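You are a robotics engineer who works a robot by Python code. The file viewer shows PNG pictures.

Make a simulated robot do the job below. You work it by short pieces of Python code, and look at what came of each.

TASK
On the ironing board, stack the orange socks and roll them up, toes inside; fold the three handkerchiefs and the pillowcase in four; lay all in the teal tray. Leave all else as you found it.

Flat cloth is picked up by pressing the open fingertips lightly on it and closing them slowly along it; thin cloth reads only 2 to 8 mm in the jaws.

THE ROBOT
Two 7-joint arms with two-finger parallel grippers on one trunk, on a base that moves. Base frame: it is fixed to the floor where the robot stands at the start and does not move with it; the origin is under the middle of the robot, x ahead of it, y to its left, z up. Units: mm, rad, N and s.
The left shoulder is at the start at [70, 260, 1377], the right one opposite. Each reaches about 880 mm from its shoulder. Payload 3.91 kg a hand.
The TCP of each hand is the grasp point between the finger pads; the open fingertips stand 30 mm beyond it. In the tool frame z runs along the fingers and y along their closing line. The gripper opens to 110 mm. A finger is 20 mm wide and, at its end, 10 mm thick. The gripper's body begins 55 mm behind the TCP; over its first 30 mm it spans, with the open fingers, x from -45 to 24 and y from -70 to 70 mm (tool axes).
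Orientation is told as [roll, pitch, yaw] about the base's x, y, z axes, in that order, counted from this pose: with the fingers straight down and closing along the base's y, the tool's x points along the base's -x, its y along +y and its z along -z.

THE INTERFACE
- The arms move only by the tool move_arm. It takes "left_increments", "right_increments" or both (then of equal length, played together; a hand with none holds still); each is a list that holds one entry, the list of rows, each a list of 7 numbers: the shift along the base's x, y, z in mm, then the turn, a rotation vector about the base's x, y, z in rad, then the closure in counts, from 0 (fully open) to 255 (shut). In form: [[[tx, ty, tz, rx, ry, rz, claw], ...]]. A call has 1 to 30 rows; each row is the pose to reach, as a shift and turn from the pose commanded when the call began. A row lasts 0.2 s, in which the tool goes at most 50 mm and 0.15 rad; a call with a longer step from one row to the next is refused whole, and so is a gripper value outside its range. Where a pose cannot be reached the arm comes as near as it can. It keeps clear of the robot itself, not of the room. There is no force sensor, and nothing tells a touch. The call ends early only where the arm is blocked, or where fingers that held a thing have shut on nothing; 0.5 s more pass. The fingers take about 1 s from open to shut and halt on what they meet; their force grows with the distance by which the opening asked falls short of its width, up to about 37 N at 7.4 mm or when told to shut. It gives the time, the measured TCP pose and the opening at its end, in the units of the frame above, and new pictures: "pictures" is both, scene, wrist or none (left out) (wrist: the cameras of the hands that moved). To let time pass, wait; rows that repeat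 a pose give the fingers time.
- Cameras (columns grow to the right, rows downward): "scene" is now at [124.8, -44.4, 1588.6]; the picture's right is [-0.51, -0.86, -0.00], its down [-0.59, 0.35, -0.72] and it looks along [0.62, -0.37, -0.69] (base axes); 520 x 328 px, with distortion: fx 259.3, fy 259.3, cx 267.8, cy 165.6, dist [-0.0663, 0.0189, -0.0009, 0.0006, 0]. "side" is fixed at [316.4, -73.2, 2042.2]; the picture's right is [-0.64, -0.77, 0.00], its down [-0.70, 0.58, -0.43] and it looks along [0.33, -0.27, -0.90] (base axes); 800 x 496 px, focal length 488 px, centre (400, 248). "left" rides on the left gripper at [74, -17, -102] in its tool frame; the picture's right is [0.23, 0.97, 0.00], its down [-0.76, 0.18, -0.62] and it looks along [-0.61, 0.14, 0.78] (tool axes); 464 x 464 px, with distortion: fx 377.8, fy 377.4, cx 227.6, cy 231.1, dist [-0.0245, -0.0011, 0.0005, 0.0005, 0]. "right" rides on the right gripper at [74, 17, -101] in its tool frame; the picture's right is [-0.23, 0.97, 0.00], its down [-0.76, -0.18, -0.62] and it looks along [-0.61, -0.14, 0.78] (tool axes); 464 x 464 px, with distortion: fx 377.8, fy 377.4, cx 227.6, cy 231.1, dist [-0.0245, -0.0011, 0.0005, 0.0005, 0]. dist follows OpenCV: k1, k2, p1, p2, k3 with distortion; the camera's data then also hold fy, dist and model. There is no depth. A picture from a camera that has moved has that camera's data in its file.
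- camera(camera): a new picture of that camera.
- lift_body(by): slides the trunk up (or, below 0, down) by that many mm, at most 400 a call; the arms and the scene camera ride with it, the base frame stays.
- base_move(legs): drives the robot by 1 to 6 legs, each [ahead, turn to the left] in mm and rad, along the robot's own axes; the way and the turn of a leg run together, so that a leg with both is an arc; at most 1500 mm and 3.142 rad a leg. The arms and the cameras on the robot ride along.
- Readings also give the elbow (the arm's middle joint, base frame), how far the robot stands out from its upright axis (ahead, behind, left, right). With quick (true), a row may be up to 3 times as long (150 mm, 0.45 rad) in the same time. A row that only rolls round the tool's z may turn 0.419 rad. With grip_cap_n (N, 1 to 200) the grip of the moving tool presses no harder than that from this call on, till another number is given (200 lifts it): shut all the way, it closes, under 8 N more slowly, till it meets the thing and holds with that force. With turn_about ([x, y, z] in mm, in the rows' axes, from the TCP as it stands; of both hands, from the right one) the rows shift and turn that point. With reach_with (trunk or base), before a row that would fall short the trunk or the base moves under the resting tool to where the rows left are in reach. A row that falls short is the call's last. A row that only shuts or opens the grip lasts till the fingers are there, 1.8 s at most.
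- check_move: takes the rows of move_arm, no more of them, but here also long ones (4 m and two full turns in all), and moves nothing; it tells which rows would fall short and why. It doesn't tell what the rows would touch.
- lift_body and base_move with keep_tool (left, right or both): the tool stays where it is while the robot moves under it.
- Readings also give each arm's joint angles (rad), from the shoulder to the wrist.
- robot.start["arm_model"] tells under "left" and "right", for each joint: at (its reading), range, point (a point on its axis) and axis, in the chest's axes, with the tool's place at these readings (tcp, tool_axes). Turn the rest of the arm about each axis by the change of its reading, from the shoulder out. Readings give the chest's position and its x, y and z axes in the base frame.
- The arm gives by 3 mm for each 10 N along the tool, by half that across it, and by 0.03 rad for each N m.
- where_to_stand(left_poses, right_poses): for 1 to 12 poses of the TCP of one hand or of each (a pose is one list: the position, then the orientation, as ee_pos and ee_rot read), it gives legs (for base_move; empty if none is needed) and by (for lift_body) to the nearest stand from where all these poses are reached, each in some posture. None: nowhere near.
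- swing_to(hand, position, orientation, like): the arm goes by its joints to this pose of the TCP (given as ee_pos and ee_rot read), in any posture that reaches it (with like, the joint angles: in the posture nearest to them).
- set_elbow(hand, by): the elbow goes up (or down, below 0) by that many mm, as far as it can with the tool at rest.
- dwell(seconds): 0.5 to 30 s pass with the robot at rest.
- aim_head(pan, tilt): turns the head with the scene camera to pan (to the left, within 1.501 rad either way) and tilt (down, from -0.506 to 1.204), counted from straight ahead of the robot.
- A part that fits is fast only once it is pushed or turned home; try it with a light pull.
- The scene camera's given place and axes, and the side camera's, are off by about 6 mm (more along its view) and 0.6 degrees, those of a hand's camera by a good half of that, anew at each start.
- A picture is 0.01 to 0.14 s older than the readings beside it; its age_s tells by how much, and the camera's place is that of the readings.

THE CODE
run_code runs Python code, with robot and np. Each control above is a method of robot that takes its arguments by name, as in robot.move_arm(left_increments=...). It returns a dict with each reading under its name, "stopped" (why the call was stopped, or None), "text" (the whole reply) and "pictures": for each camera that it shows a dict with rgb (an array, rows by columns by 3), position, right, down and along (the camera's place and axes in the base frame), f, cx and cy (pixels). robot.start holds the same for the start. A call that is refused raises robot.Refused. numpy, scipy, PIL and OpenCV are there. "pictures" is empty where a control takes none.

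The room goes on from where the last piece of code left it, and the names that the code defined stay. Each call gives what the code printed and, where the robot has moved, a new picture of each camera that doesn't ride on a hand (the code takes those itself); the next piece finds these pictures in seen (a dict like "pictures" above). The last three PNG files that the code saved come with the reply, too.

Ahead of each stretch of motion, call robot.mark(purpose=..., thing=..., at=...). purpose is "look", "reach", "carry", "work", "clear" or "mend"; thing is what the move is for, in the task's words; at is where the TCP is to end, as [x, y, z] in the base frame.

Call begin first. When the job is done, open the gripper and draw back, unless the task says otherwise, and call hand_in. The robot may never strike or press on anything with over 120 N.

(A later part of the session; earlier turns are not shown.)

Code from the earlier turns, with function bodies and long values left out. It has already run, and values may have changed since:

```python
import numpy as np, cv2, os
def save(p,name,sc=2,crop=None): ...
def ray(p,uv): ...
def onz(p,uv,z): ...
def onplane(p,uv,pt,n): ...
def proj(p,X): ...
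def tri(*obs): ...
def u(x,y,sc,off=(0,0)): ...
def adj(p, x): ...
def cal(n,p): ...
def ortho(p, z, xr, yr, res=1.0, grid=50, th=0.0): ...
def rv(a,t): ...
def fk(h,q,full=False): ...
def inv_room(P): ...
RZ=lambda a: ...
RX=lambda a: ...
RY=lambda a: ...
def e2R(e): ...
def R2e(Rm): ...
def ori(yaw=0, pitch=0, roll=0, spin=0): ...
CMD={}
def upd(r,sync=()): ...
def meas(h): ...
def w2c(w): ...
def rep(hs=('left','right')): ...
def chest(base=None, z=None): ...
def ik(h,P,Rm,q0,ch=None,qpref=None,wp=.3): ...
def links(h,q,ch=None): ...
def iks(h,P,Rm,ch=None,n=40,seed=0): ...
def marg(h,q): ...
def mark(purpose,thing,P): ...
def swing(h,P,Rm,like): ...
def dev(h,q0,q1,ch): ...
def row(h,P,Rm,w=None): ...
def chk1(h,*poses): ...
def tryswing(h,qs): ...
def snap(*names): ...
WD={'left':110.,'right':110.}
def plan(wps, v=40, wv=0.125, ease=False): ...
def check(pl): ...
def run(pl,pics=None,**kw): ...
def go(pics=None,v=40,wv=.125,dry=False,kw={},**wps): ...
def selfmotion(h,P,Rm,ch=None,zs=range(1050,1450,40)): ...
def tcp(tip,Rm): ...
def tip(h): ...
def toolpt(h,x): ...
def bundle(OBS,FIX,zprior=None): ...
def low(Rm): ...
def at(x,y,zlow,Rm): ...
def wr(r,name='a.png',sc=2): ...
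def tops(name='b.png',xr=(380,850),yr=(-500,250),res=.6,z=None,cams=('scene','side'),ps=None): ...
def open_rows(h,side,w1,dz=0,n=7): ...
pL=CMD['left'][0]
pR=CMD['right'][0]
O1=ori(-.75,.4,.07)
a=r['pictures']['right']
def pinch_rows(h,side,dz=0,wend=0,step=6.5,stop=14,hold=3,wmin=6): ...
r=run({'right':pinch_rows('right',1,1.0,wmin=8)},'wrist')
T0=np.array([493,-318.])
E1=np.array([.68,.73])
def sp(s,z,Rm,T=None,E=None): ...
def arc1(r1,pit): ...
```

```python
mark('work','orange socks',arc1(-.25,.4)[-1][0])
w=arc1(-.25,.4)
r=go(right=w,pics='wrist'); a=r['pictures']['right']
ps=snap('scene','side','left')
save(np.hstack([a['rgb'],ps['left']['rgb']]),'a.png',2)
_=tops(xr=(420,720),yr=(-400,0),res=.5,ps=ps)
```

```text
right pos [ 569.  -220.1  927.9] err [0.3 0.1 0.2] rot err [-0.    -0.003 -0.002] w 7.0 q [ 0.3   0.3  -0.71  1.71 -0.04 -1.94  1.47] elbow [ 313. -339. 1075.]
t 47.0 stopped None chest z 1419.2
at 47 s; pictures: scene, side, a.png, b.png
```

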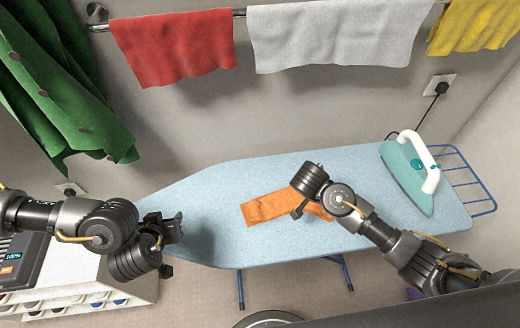

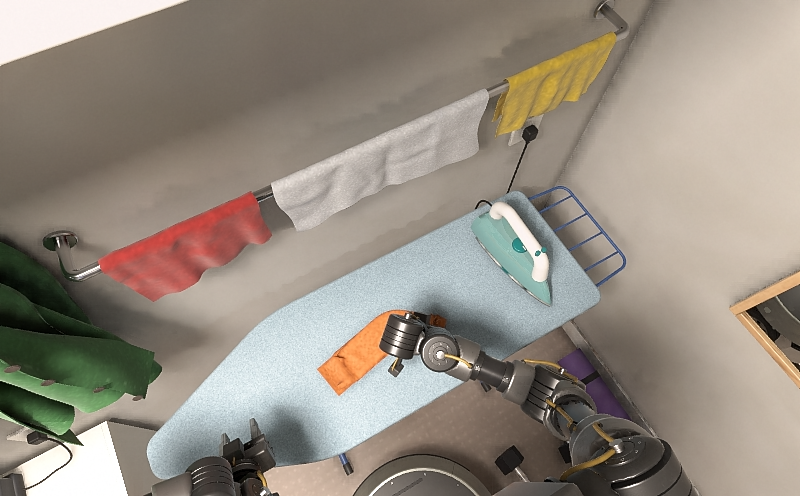

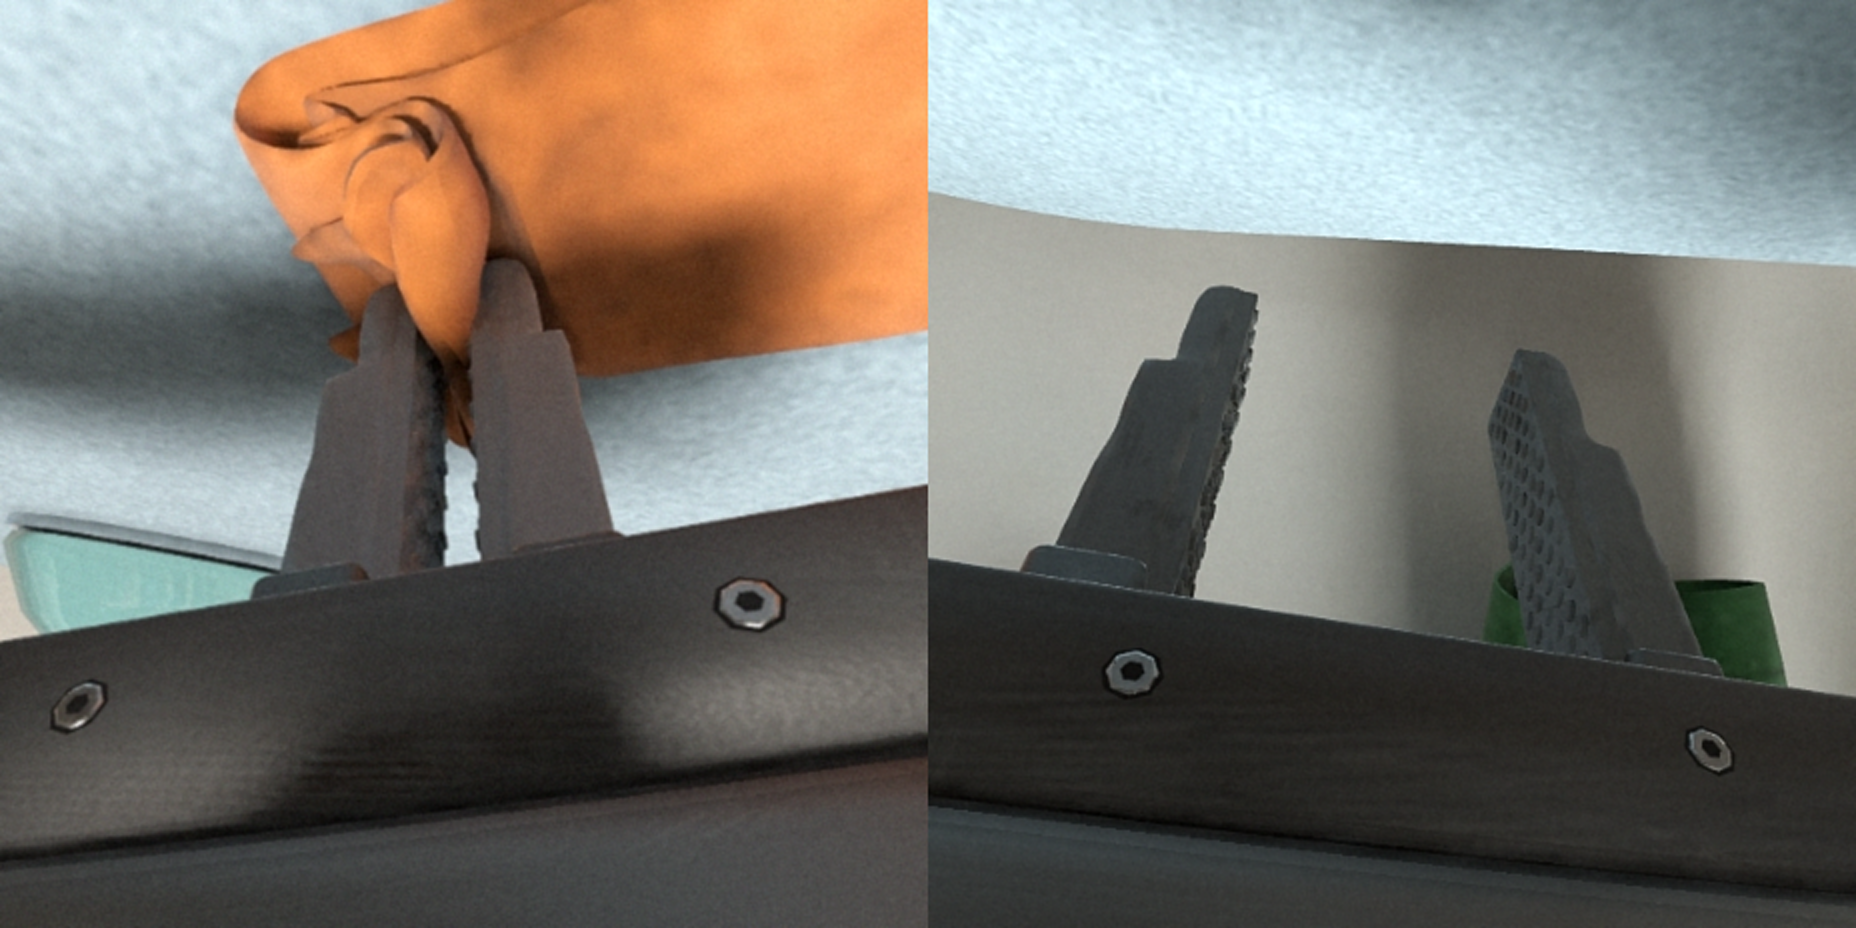

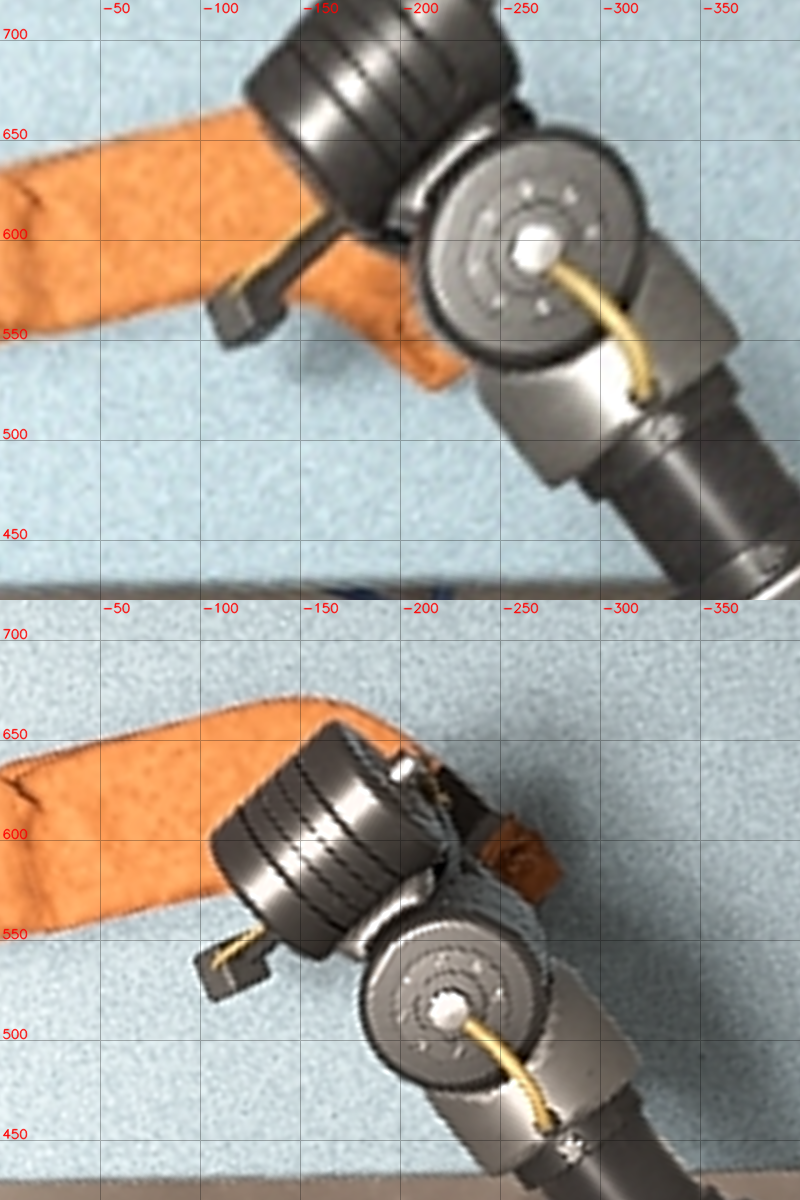

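```python
o=CMD['right'][1]; O2=ori(-.75,.4,.1)
r=go(right=[(sp(117,892,o),o,0,1),(sp(123,892,o),o,20,2),(sp(132,895,o),o,34,2),(sp(138,915,ori(-.75,.4,-.12)),ori(-.75,.4,-.12),40,2),(sp(100,932,O2),O2,48,3)],pics='wrist'); a=r['pictures']['right']
save(a,'a.png',2)
ps=snap('scene','side');ps['right']=a
_=tops(xr=(450,720),yr=(-350,-80),res=.5,ps=ps,cams=('scene','side','right'),z=890)
```

```text
right pos [ 549.2 -239.3  964. ] err [-1.3  0.   0.6] rot err [-0.002  0.001  0.   ] w 48.5 q [ 0.07  0.37 -0.49  2.04  0.01 -1.71  1.26] elbow [ 232. -370. 1063.]
t 50.1 stopped None chest z 1419.2
at 50 s; pictures: scene, side, a.png, b.png
```

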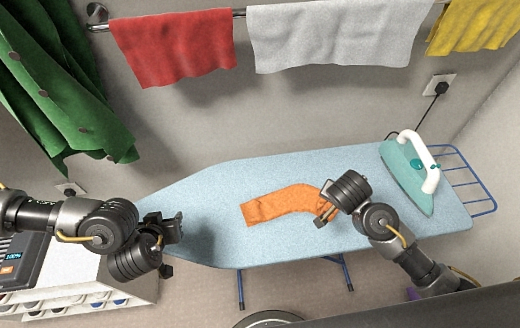

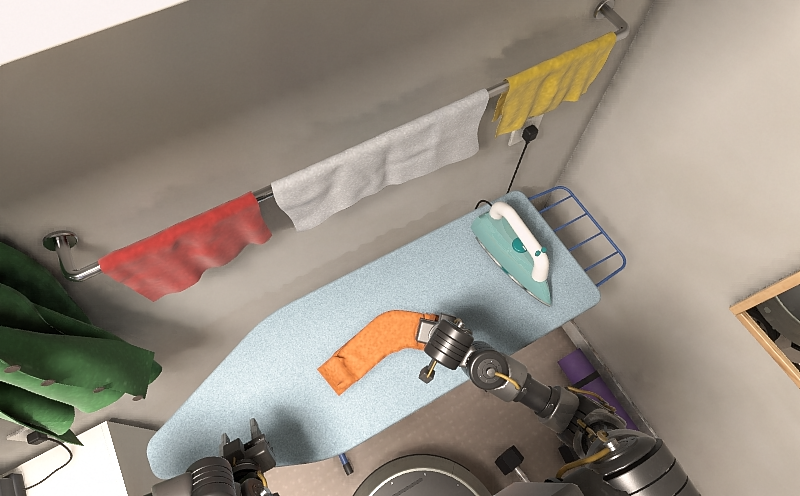

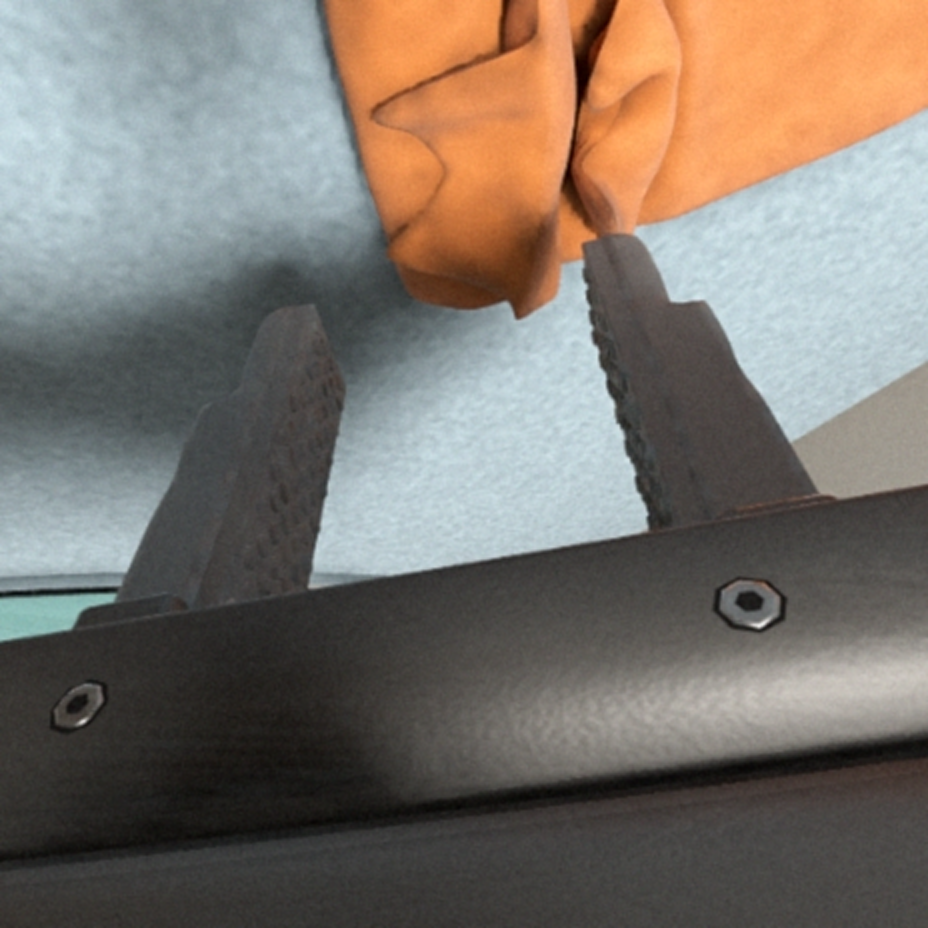

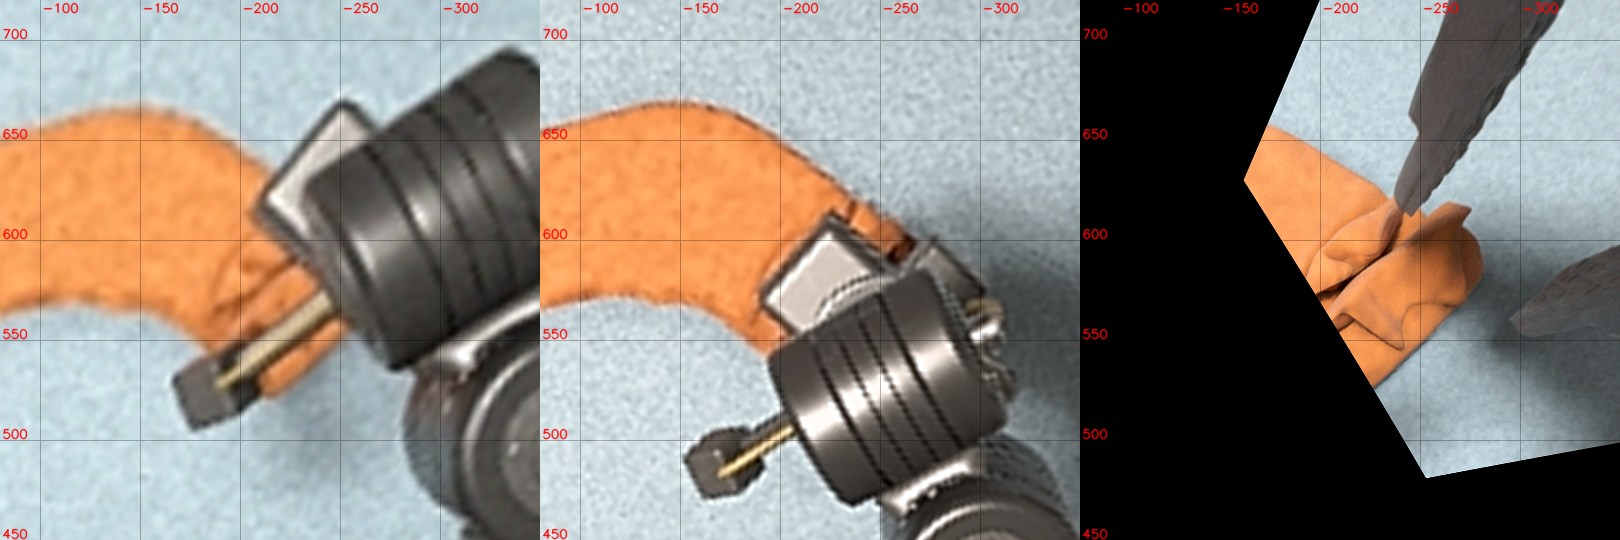

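```python
def pinch_rows(h,side,dz=0,wend=0,step=6.5,stop=14,hold=3,wmin=6,sink=0):
    P,Rm=CMD[h]; w0=WD[h]; n=max(1,int(round((w0-stop)/step))); ws=list(np.linspace(w0,stop,n+1)[1:])+[wend]*hold; out=[]
    d=Rm[:,1].copy(); d[2]=0
    for w in ws:
        k=(w0-max(w,wmin))/2
        out.append((P+[0,0,dz-sink*abs(Rm[2,1])*k]+side*d*k,Rm,w))
    return out
O2=ori(-.75,.4,.22)
mark('work','orange socks',sp(97,883,O2))
r=go(right=[(sp(96,905,O2),O2,36,2),(sp(97,883,O2),O2,36,3)],pics='wrist'); a=r['pictures']['right']
r=run({'right':pinch_rows('right',1,0,wmin=10,stop=16,sink=.5)},'wrist'); rep(('right',))
save(np.hstack([a['rgb'],r['pictures']['right']['rgb']]),'a.png',2)
```

```text
right pos [ 544.9 -244.1  916.2] err [-1.3  0.1  2.3] rot err [-0.002 -0.005 -0.   ] w 36.3 q [-0.06  0.35 -0.42  1.96  0.05 -1.41  1.18] elbow [ 189. -368. 1059.]
t 51.4 stopped None chest z 1419.3
right pos [ 552.3 -235.2  917.5] err [-1.7 -1.   4.9] rot err [ 0.001 -0.008 -0.002] w 6.3 q [-0.02  0.35 -0.46  1.94  0.06 -1.42  1.19] elbow [ 200. -367. 1059.]
t 52.7 stopped None chest z 1419.3
at 53 s; pictures: scene, side, a.png
```

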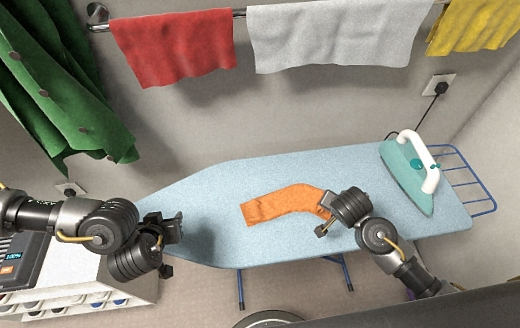

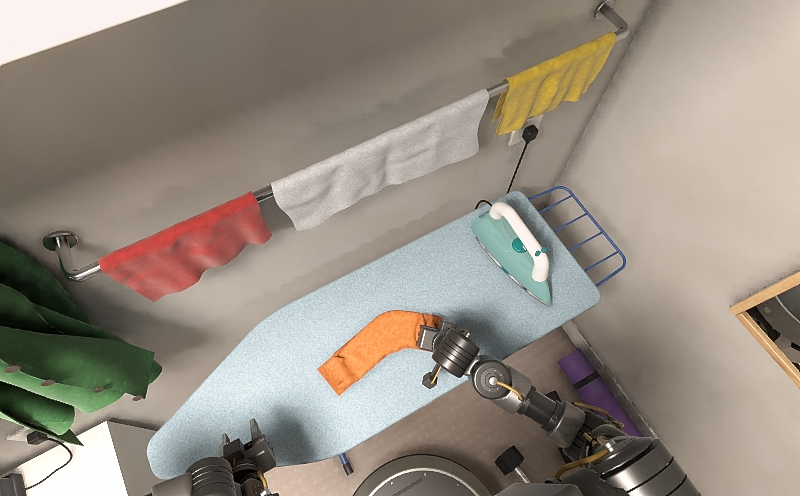

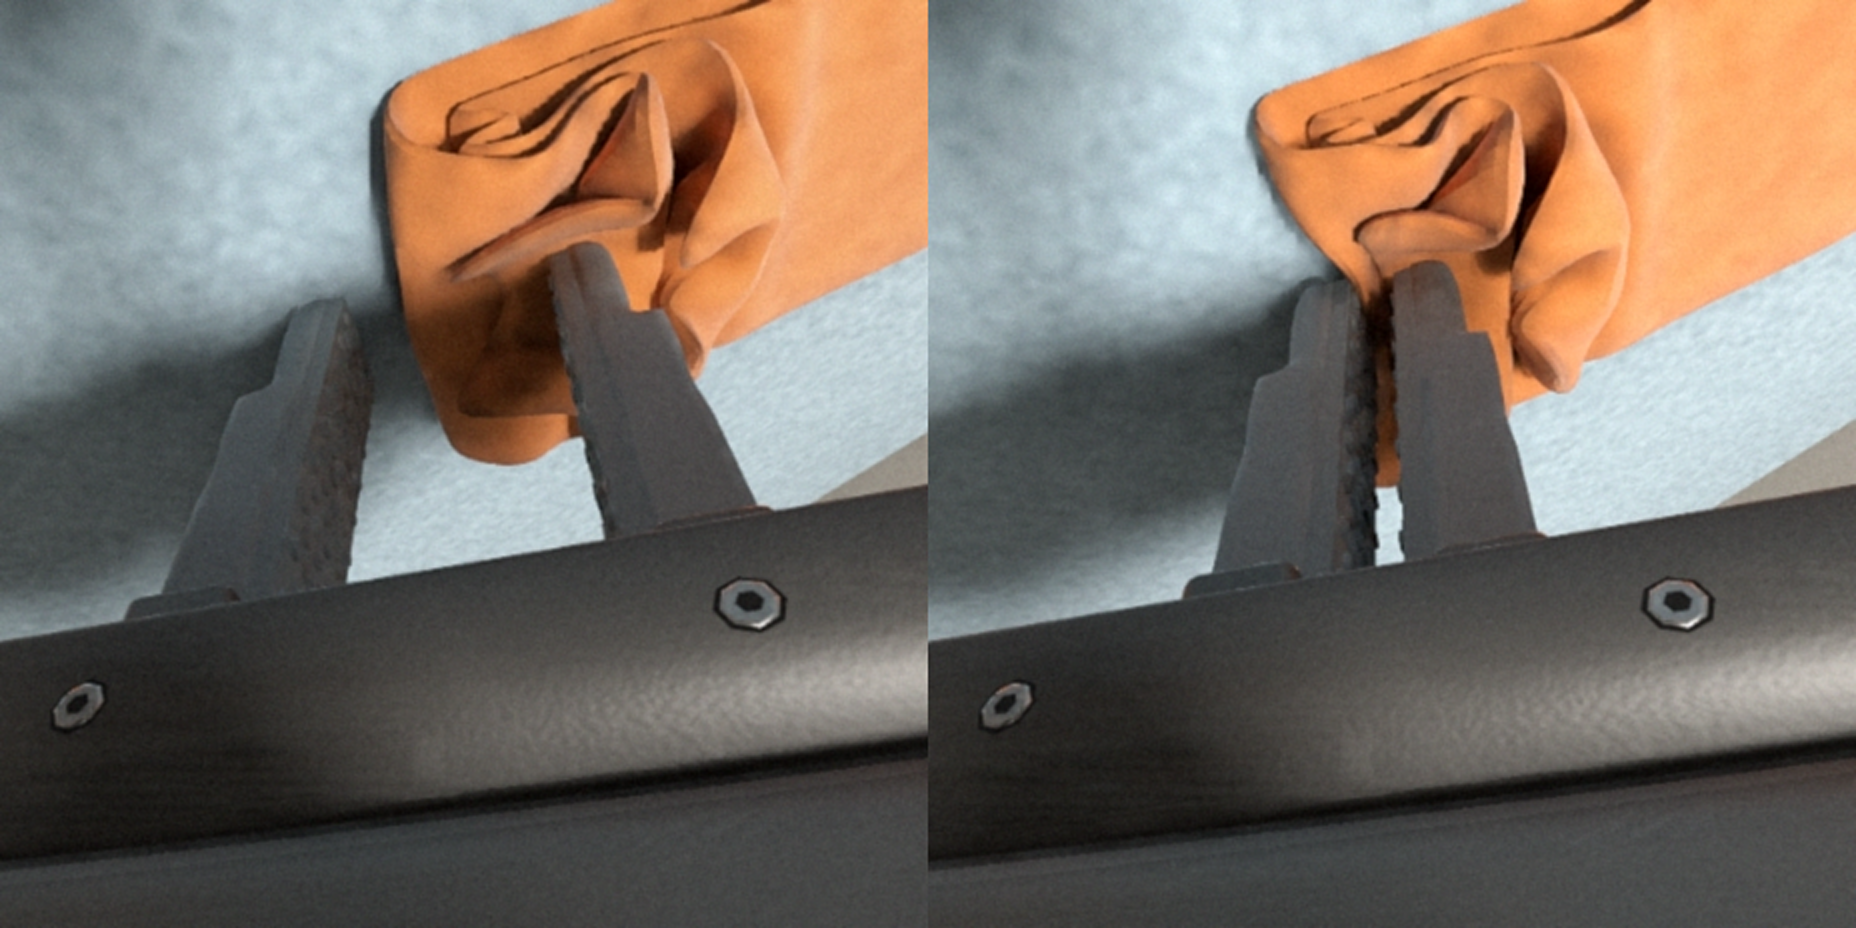

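```python
def flip(A,B,zA,zB,H,yaw0,yaw1,r0,r1,pit0=.4,pit1=None,n=6):
    pit1=pit0 if pit1 is None else pit1
    A=np.array(A,float);B=np.array(B,float);out=[]
    for t in np.linspace(0,1,n+1)[1:]:
        f=(1-np.cos(np.pi*t))/2*.8+.2*t
        o=ori(yaw0+(yaw1-yaw0)*f,pit0+(pit1-pit0)*t,r0+(r1-r0)*t); xy=A+(B-A)*f
        out.append((at(*xy,zA+(zB-zA)*t+H*np.sin(np.pi*t),o),o,0,2))
    return out
A=(CMD['right'][0]+30*CMD['right'][1][:,2])[:2];print(A)
for r1 in (-.3,-.2,-.1,0):
    w=flip(A,(611,-173),886,901,36,-.75,-.36,.22,r1); t=check(plan(dict(right=w))); print(r1,t[:100])
    if t.startswith('every'): break
mark('work','orange socks',w[-1][0])
r=go(right=w,pics='wrist'); a=r['pictures']['right']
ps=snap('scene','side')
save(a,'a.png',2)
_=tops(xr=(450,750),yr=(-350,50),res=.5,ps=ps,z=888)
```

```text
[ 566.7994 -237.1543]
-0.3 every row is in reach
right pos [ 603.9 -160.5  931.8] err [0.3 0.3 0.5] rot err [ 0.002  0.001 -0.003] w 3.7 q [ 0.41  0.23 -0.85  1.62 -0.09 -1.85  1.26] elbow [ 348. -312. 1085.]
t 55.6 stopped None chest z 1419.2
at 56 s; pictures: scene, side, a.png, b.png
```

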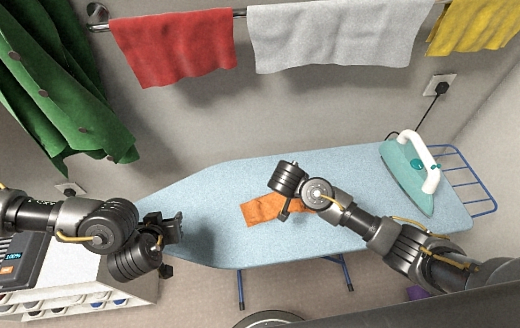

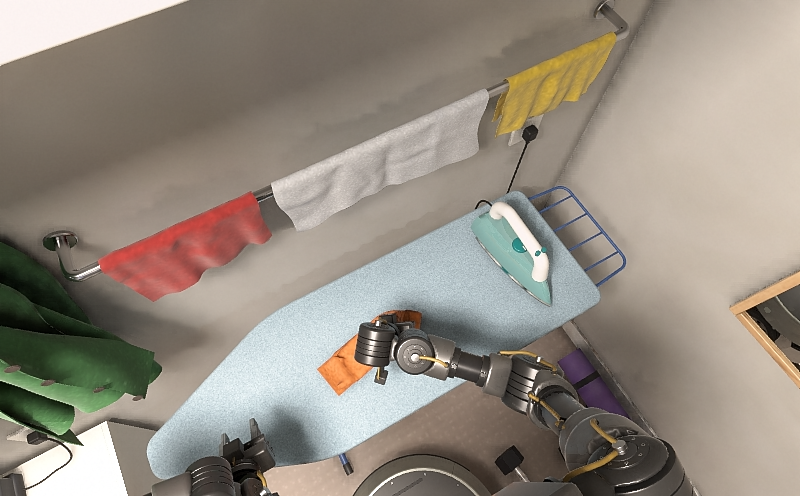

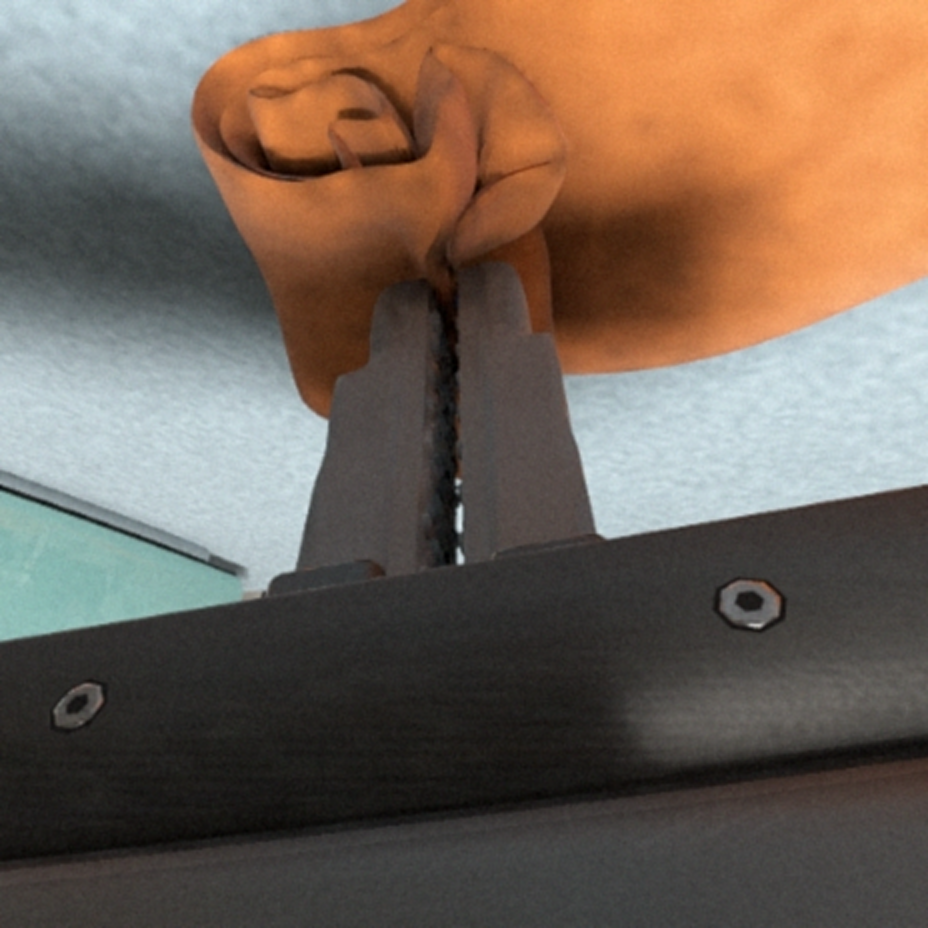

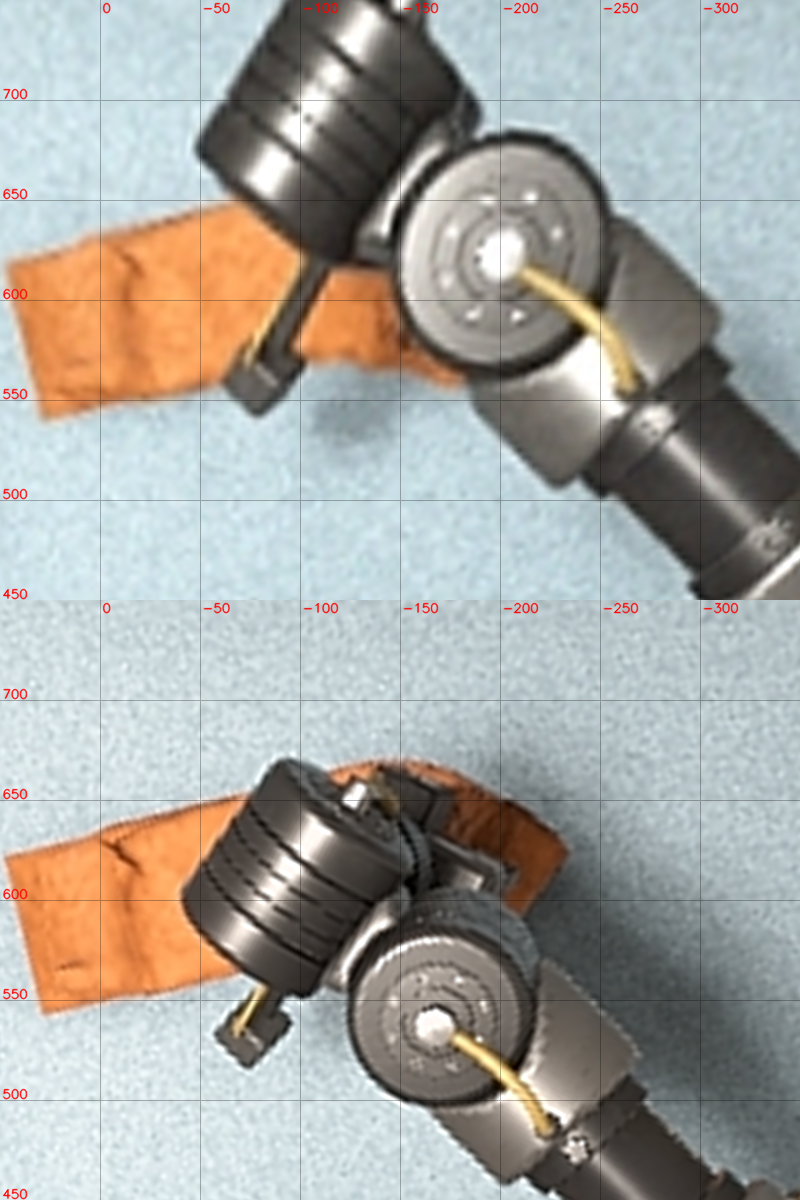

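```python
def release(B,z,yaw,r1,nxt,zn,On,wn,pit=.4,h='right',sg=1,push=12):
    e=sg*np.array([-np.sin(yaw),np.cos(yaw)]);o=ori(yaw,pit,r1);o2=ori(yaw,pit,r1*.5);B=np.array(B,float)
    return [(at(*B,z-3,o),o,0,1),(at(*(B+7*e),z-3,o),o,20,2),(at(*(B+(14+push*.5)*e),z-1,o),o,34,2),(at(*(B+(17+push)*e),z+14,o2),o2,40,2),(at(*(B+(8+push)*e),z+30,o2),o2,42,1),(at(*nxt,zn,On),On,wn,3)]
O3=ori(-.5,.4,.2)
r=go(right=release((611,-173),901,-.36,-.3,(588,-188),938,O3,44),pics='wrist'); a=r['pictures']['right']
save(a,'a.png',2)
ps=snap('scene','side');ps['right']=a
_=tops(xr=(480,750),yr=(-280,-10),res=.5,ps=ps,cams=('scene','side','right'),z=892)
```

```text
right pos [ 575.4 -187.8  968.7] err [ 0.3 -0.1 -0.3] rot err [-0.001  0.003 -0.001] w 42.9 q [ 0.03  0.17 -0.33  2.01 -0.02 -1.58  0.85] elbow [ 220. -301. 1045.]
t 58.4 stopped None chest z 1419.2
at 58 s; pictures: scene, side, a.png, b.png
```

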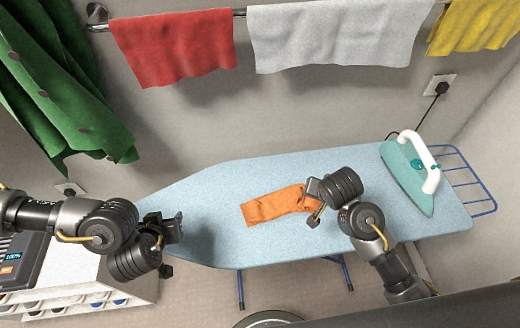

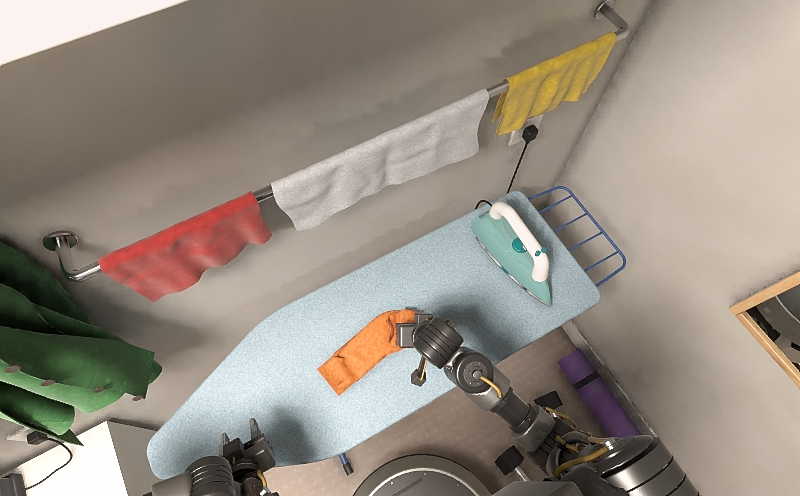

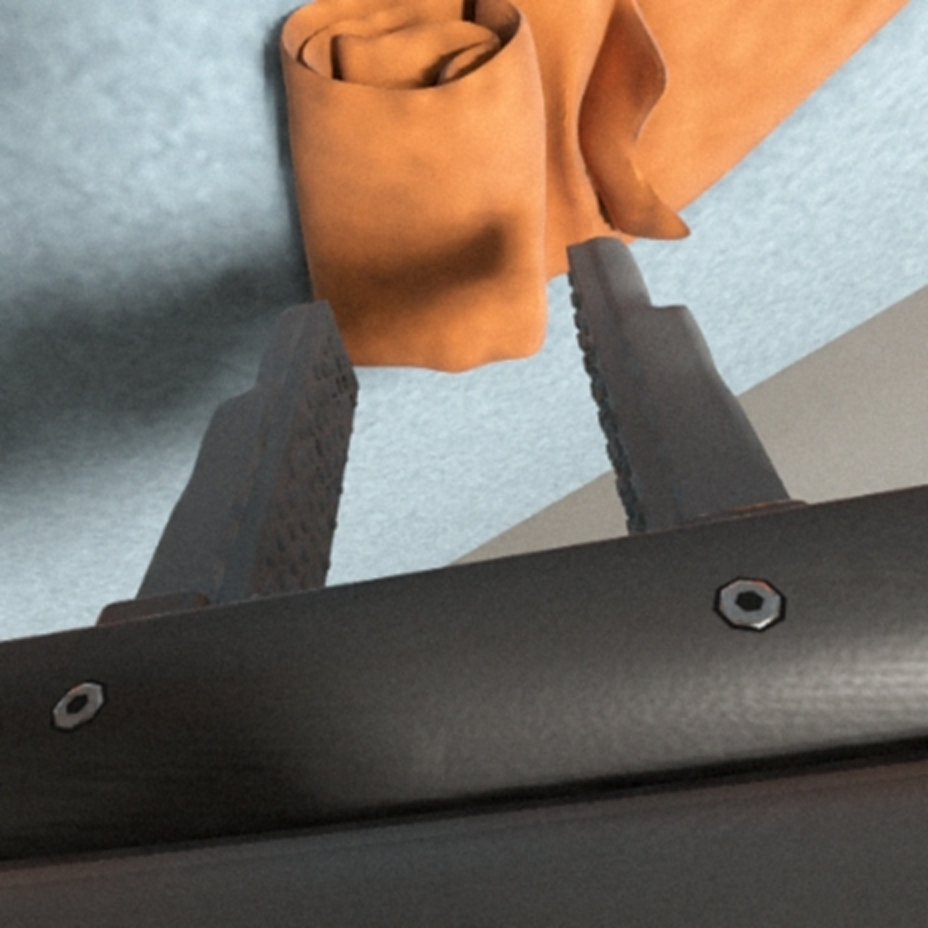

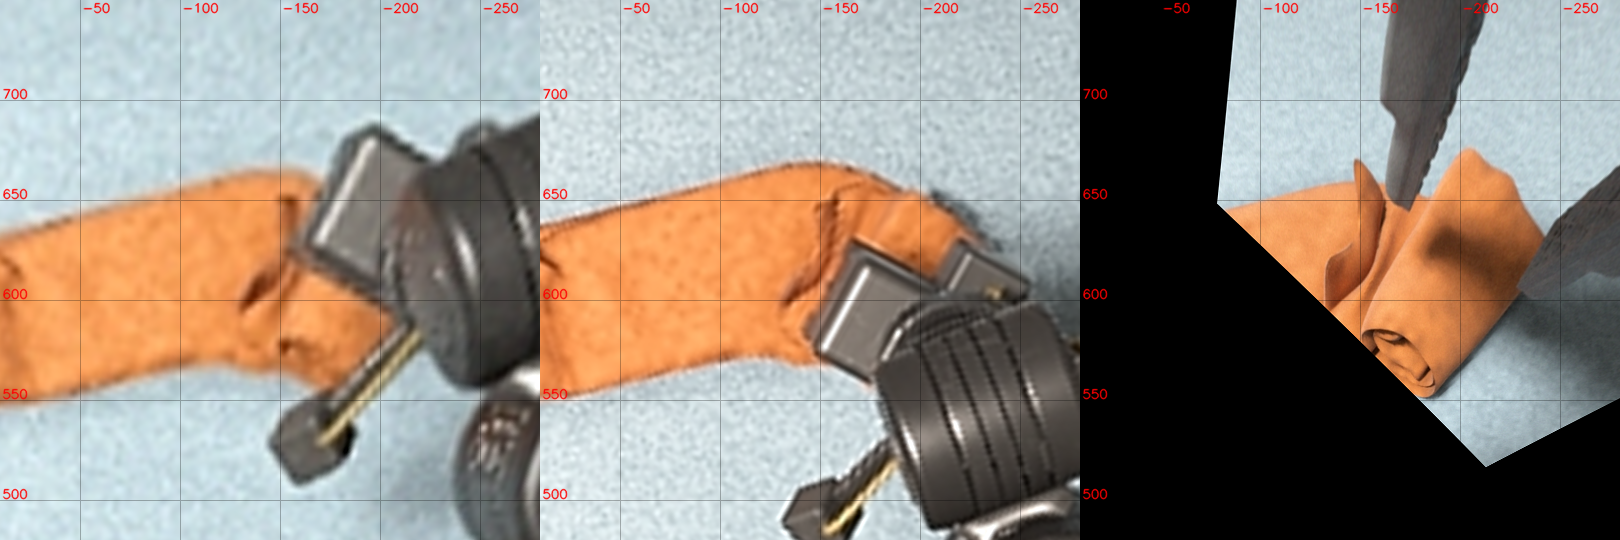

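```python
T3=np.array([591,-213.]);Y3=-.62;E3=np.array([-np.sin(Y3),np.cos(Y3)])
o=ori(Y3,.4,.03)
mark('work','orange socks',sp(22,886,o,T3,E3))
r=go(right=[(sp(38,915,o,T3,E3),o,90,3),(sp(40,885,o,T3,E3),o,90,3),(sp(19,885,o,T3,E3),o,48,6),(None,None,48,1)],pics='wrist'); a=r['pictures']['right']
save(a,'a.png',2)
```

```text
right pos [ 591.2 -191.4  916.4] err [-0.8  0.1 -0.1] rot err [ 0.003 -0.003 -0.   ] w 45.9 q [ 0.22  0.31 -0.67  1.77  0.04 -1.6   1.25] elbow [ 283. -346. 1067.]
t 61.0 stopped None chest z 1419.2
at 61 s; pictures: scene, side, a.png
```

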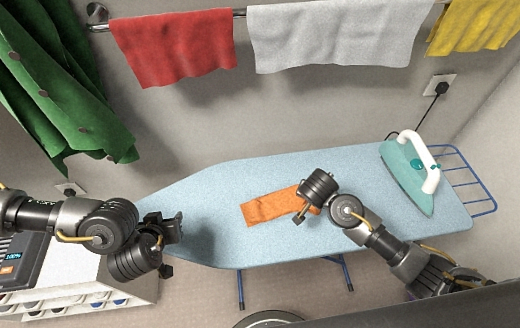

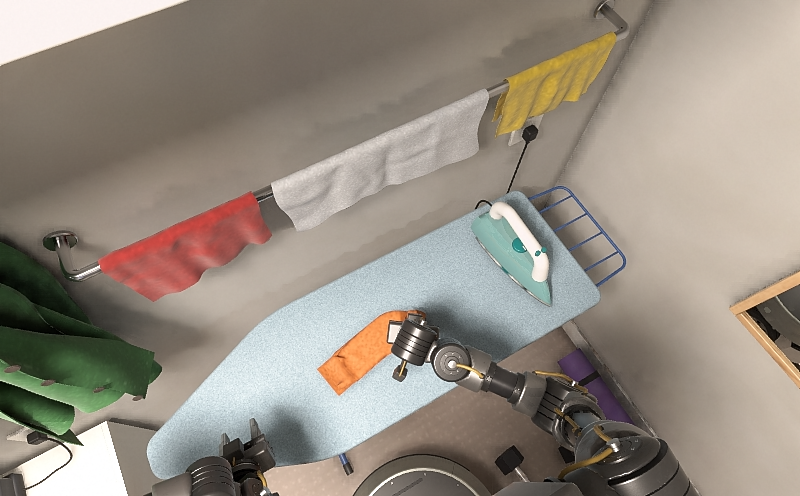

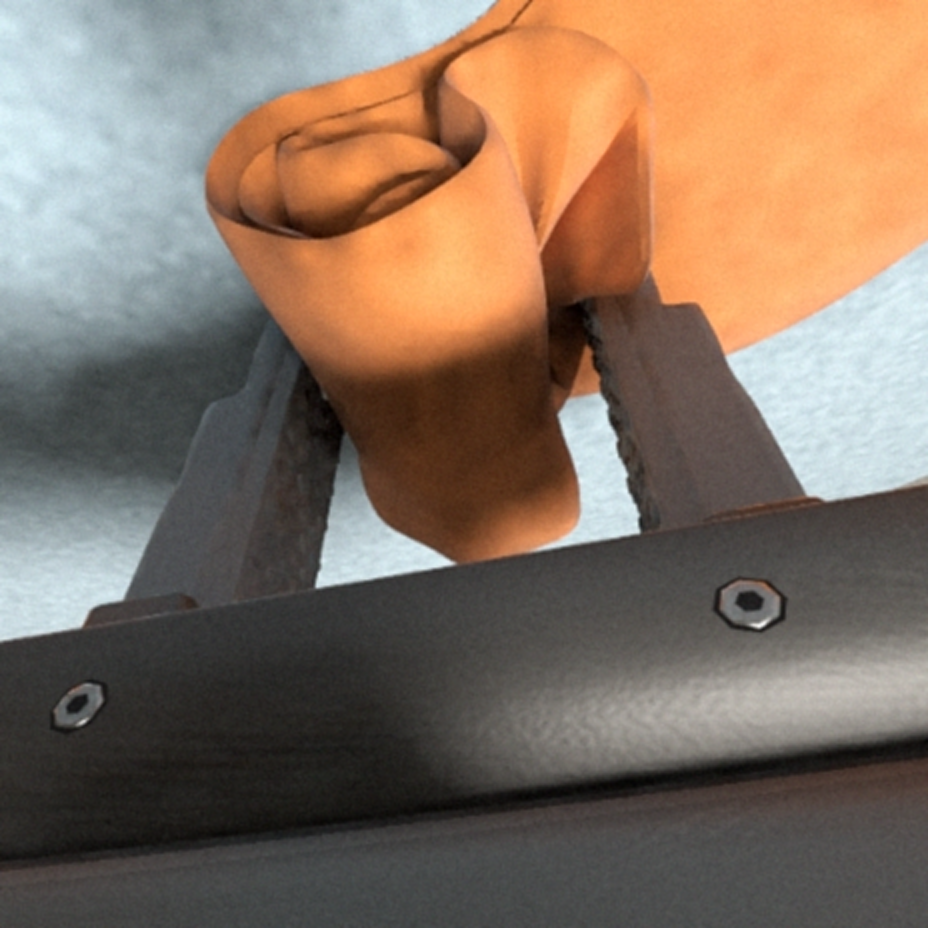

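```python
O3=ori(Y3,.4,.25)
r=go(right=[(sp(19,900,o,T3,E3),o,48,1),(sp(15,917,O3,T3,E3),O3,40,2),(sp(9,912,O3,T3,E3),O3,36,2),(sp(9,885,O3,T3,E3),O3,36,4)],pics='wrist'); a=r['pictures']['right']
r=run({'right':pinch_rows('right',1,0,wmin=12,stop=18,sink=0)},'wrist'); rep(('right',))
save(np.hstack([a['rgb'],r['pictures']['right']['rgb']]),'a.png',2)
```

```text
right pos [ 581.4 -205.1  920.4] err [-1.3  0.1  4.7] rot err [-0.006 -0.005  0.002] w 35.9 q [ 0.01  0.22 -0.34  1.88 -0.08 -1.38  1.04] elbow [ 212. -322. 1049.]
t 63.7 stopped None chest z 1419.8
right pos [ 587.2 -195.5  918. ] err [-1.4 -0.5  2.3] rot err [-0.002 -0.005 -0.004] w 6.7 q [ 0.04  0.23 -0.4   1.85 -0.04 -1.37  1.07] elbow [ 223. -324. 1050.]
t 66.0 stopped None chest z 1419.7
at 66 s; pictures: scene, side, a.png
```

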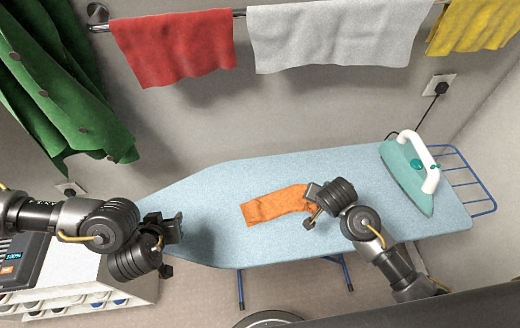

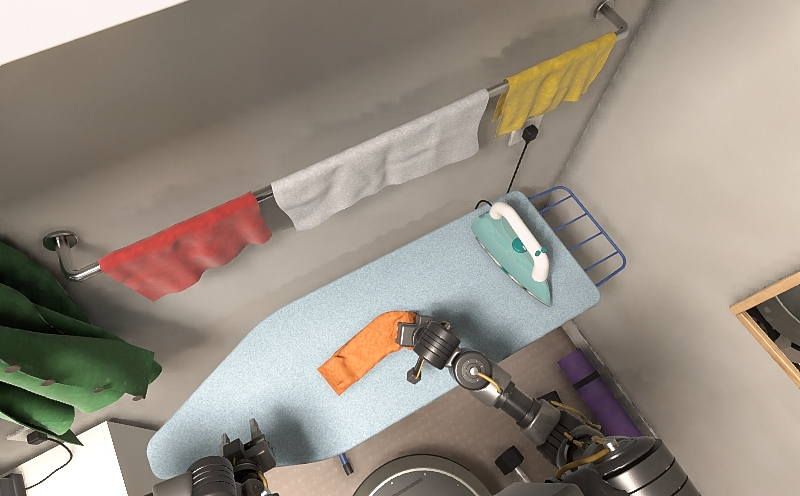

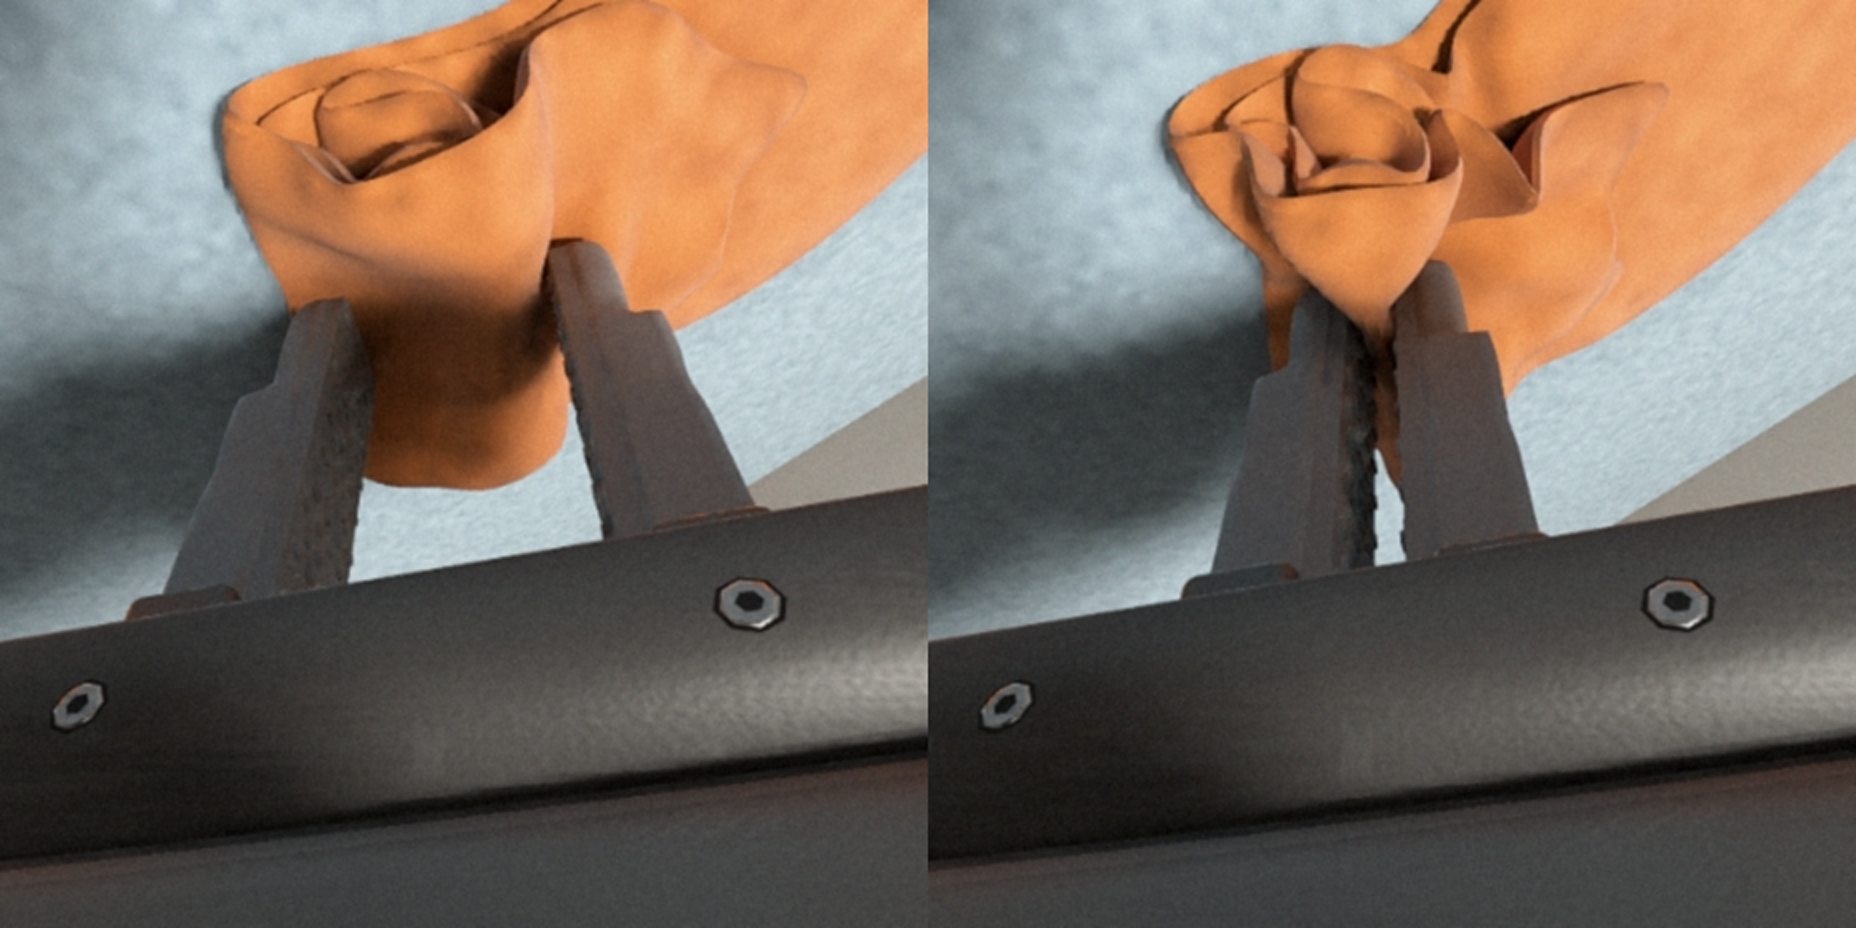

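```python
CB=np.array([530,-132.]);RC=93
def cl(a):
    # centre line of the sock, a = mm along it from the bend's middle point (623,-132); gives xy, yaw
    t=np.clip(a/RC,-.75,.26); p=CB+RC*np.array([np.cos(t),np.sin(t)]); return p+(a-t*RC)*np.array([-np.sin(t),np.cos(t)]),t
A=(CMD['right'][0]+30*CMD['right'][1][:,2])[:2];a0=RC*np.arctan2(A[1]-CB[1],A[0]-CB[0]);print(A,a0,cl(a0))
def wp(a,z,rol,w=0,n=2,pit=.4,off=0,dyaw=0):
    p,t=cl(a);o=ori(t+dyaw,pit,rol);return (at(*(p+off*np.array([np.cos(t),np.sin(t)])),z,o),o,w,n)
w=[wp(a0+4,908,.2,off=3,dyaw=.04),wp(a0+14,930,.1,off=2),wp(a0+28,938,0)]
mark('work','orange socks',wp(a0+68,902,-.3)[0])
r=go(right=w,pics='wrist'); a=r['pictures']['right']
ps=snap('scene','side')
save(a,'a.png',2)
_=tops(xr=(450,750),yr=(-350,50),res=.5,ps=ps,z=888)
```

```text
[ 602.044  -195.5404] -67.21686433785214 (array([ 599.7483, -193.5157]), np.float64(-0.7227619821274424))
right pos [ 603.9 -165.3  969.6] err [-0.3 -0.   0.1] rot err [-0.001  0.005  0.005] w 6.3 q [ 0.25  0.22 -0.58  1.86 -0.07 -1.73  1.06] elbow [ 297. -316. 1065.]
t 67.7 stopped None chest z 1419.7
at 68 s; pictures: scene, side, a.png, b.png
```

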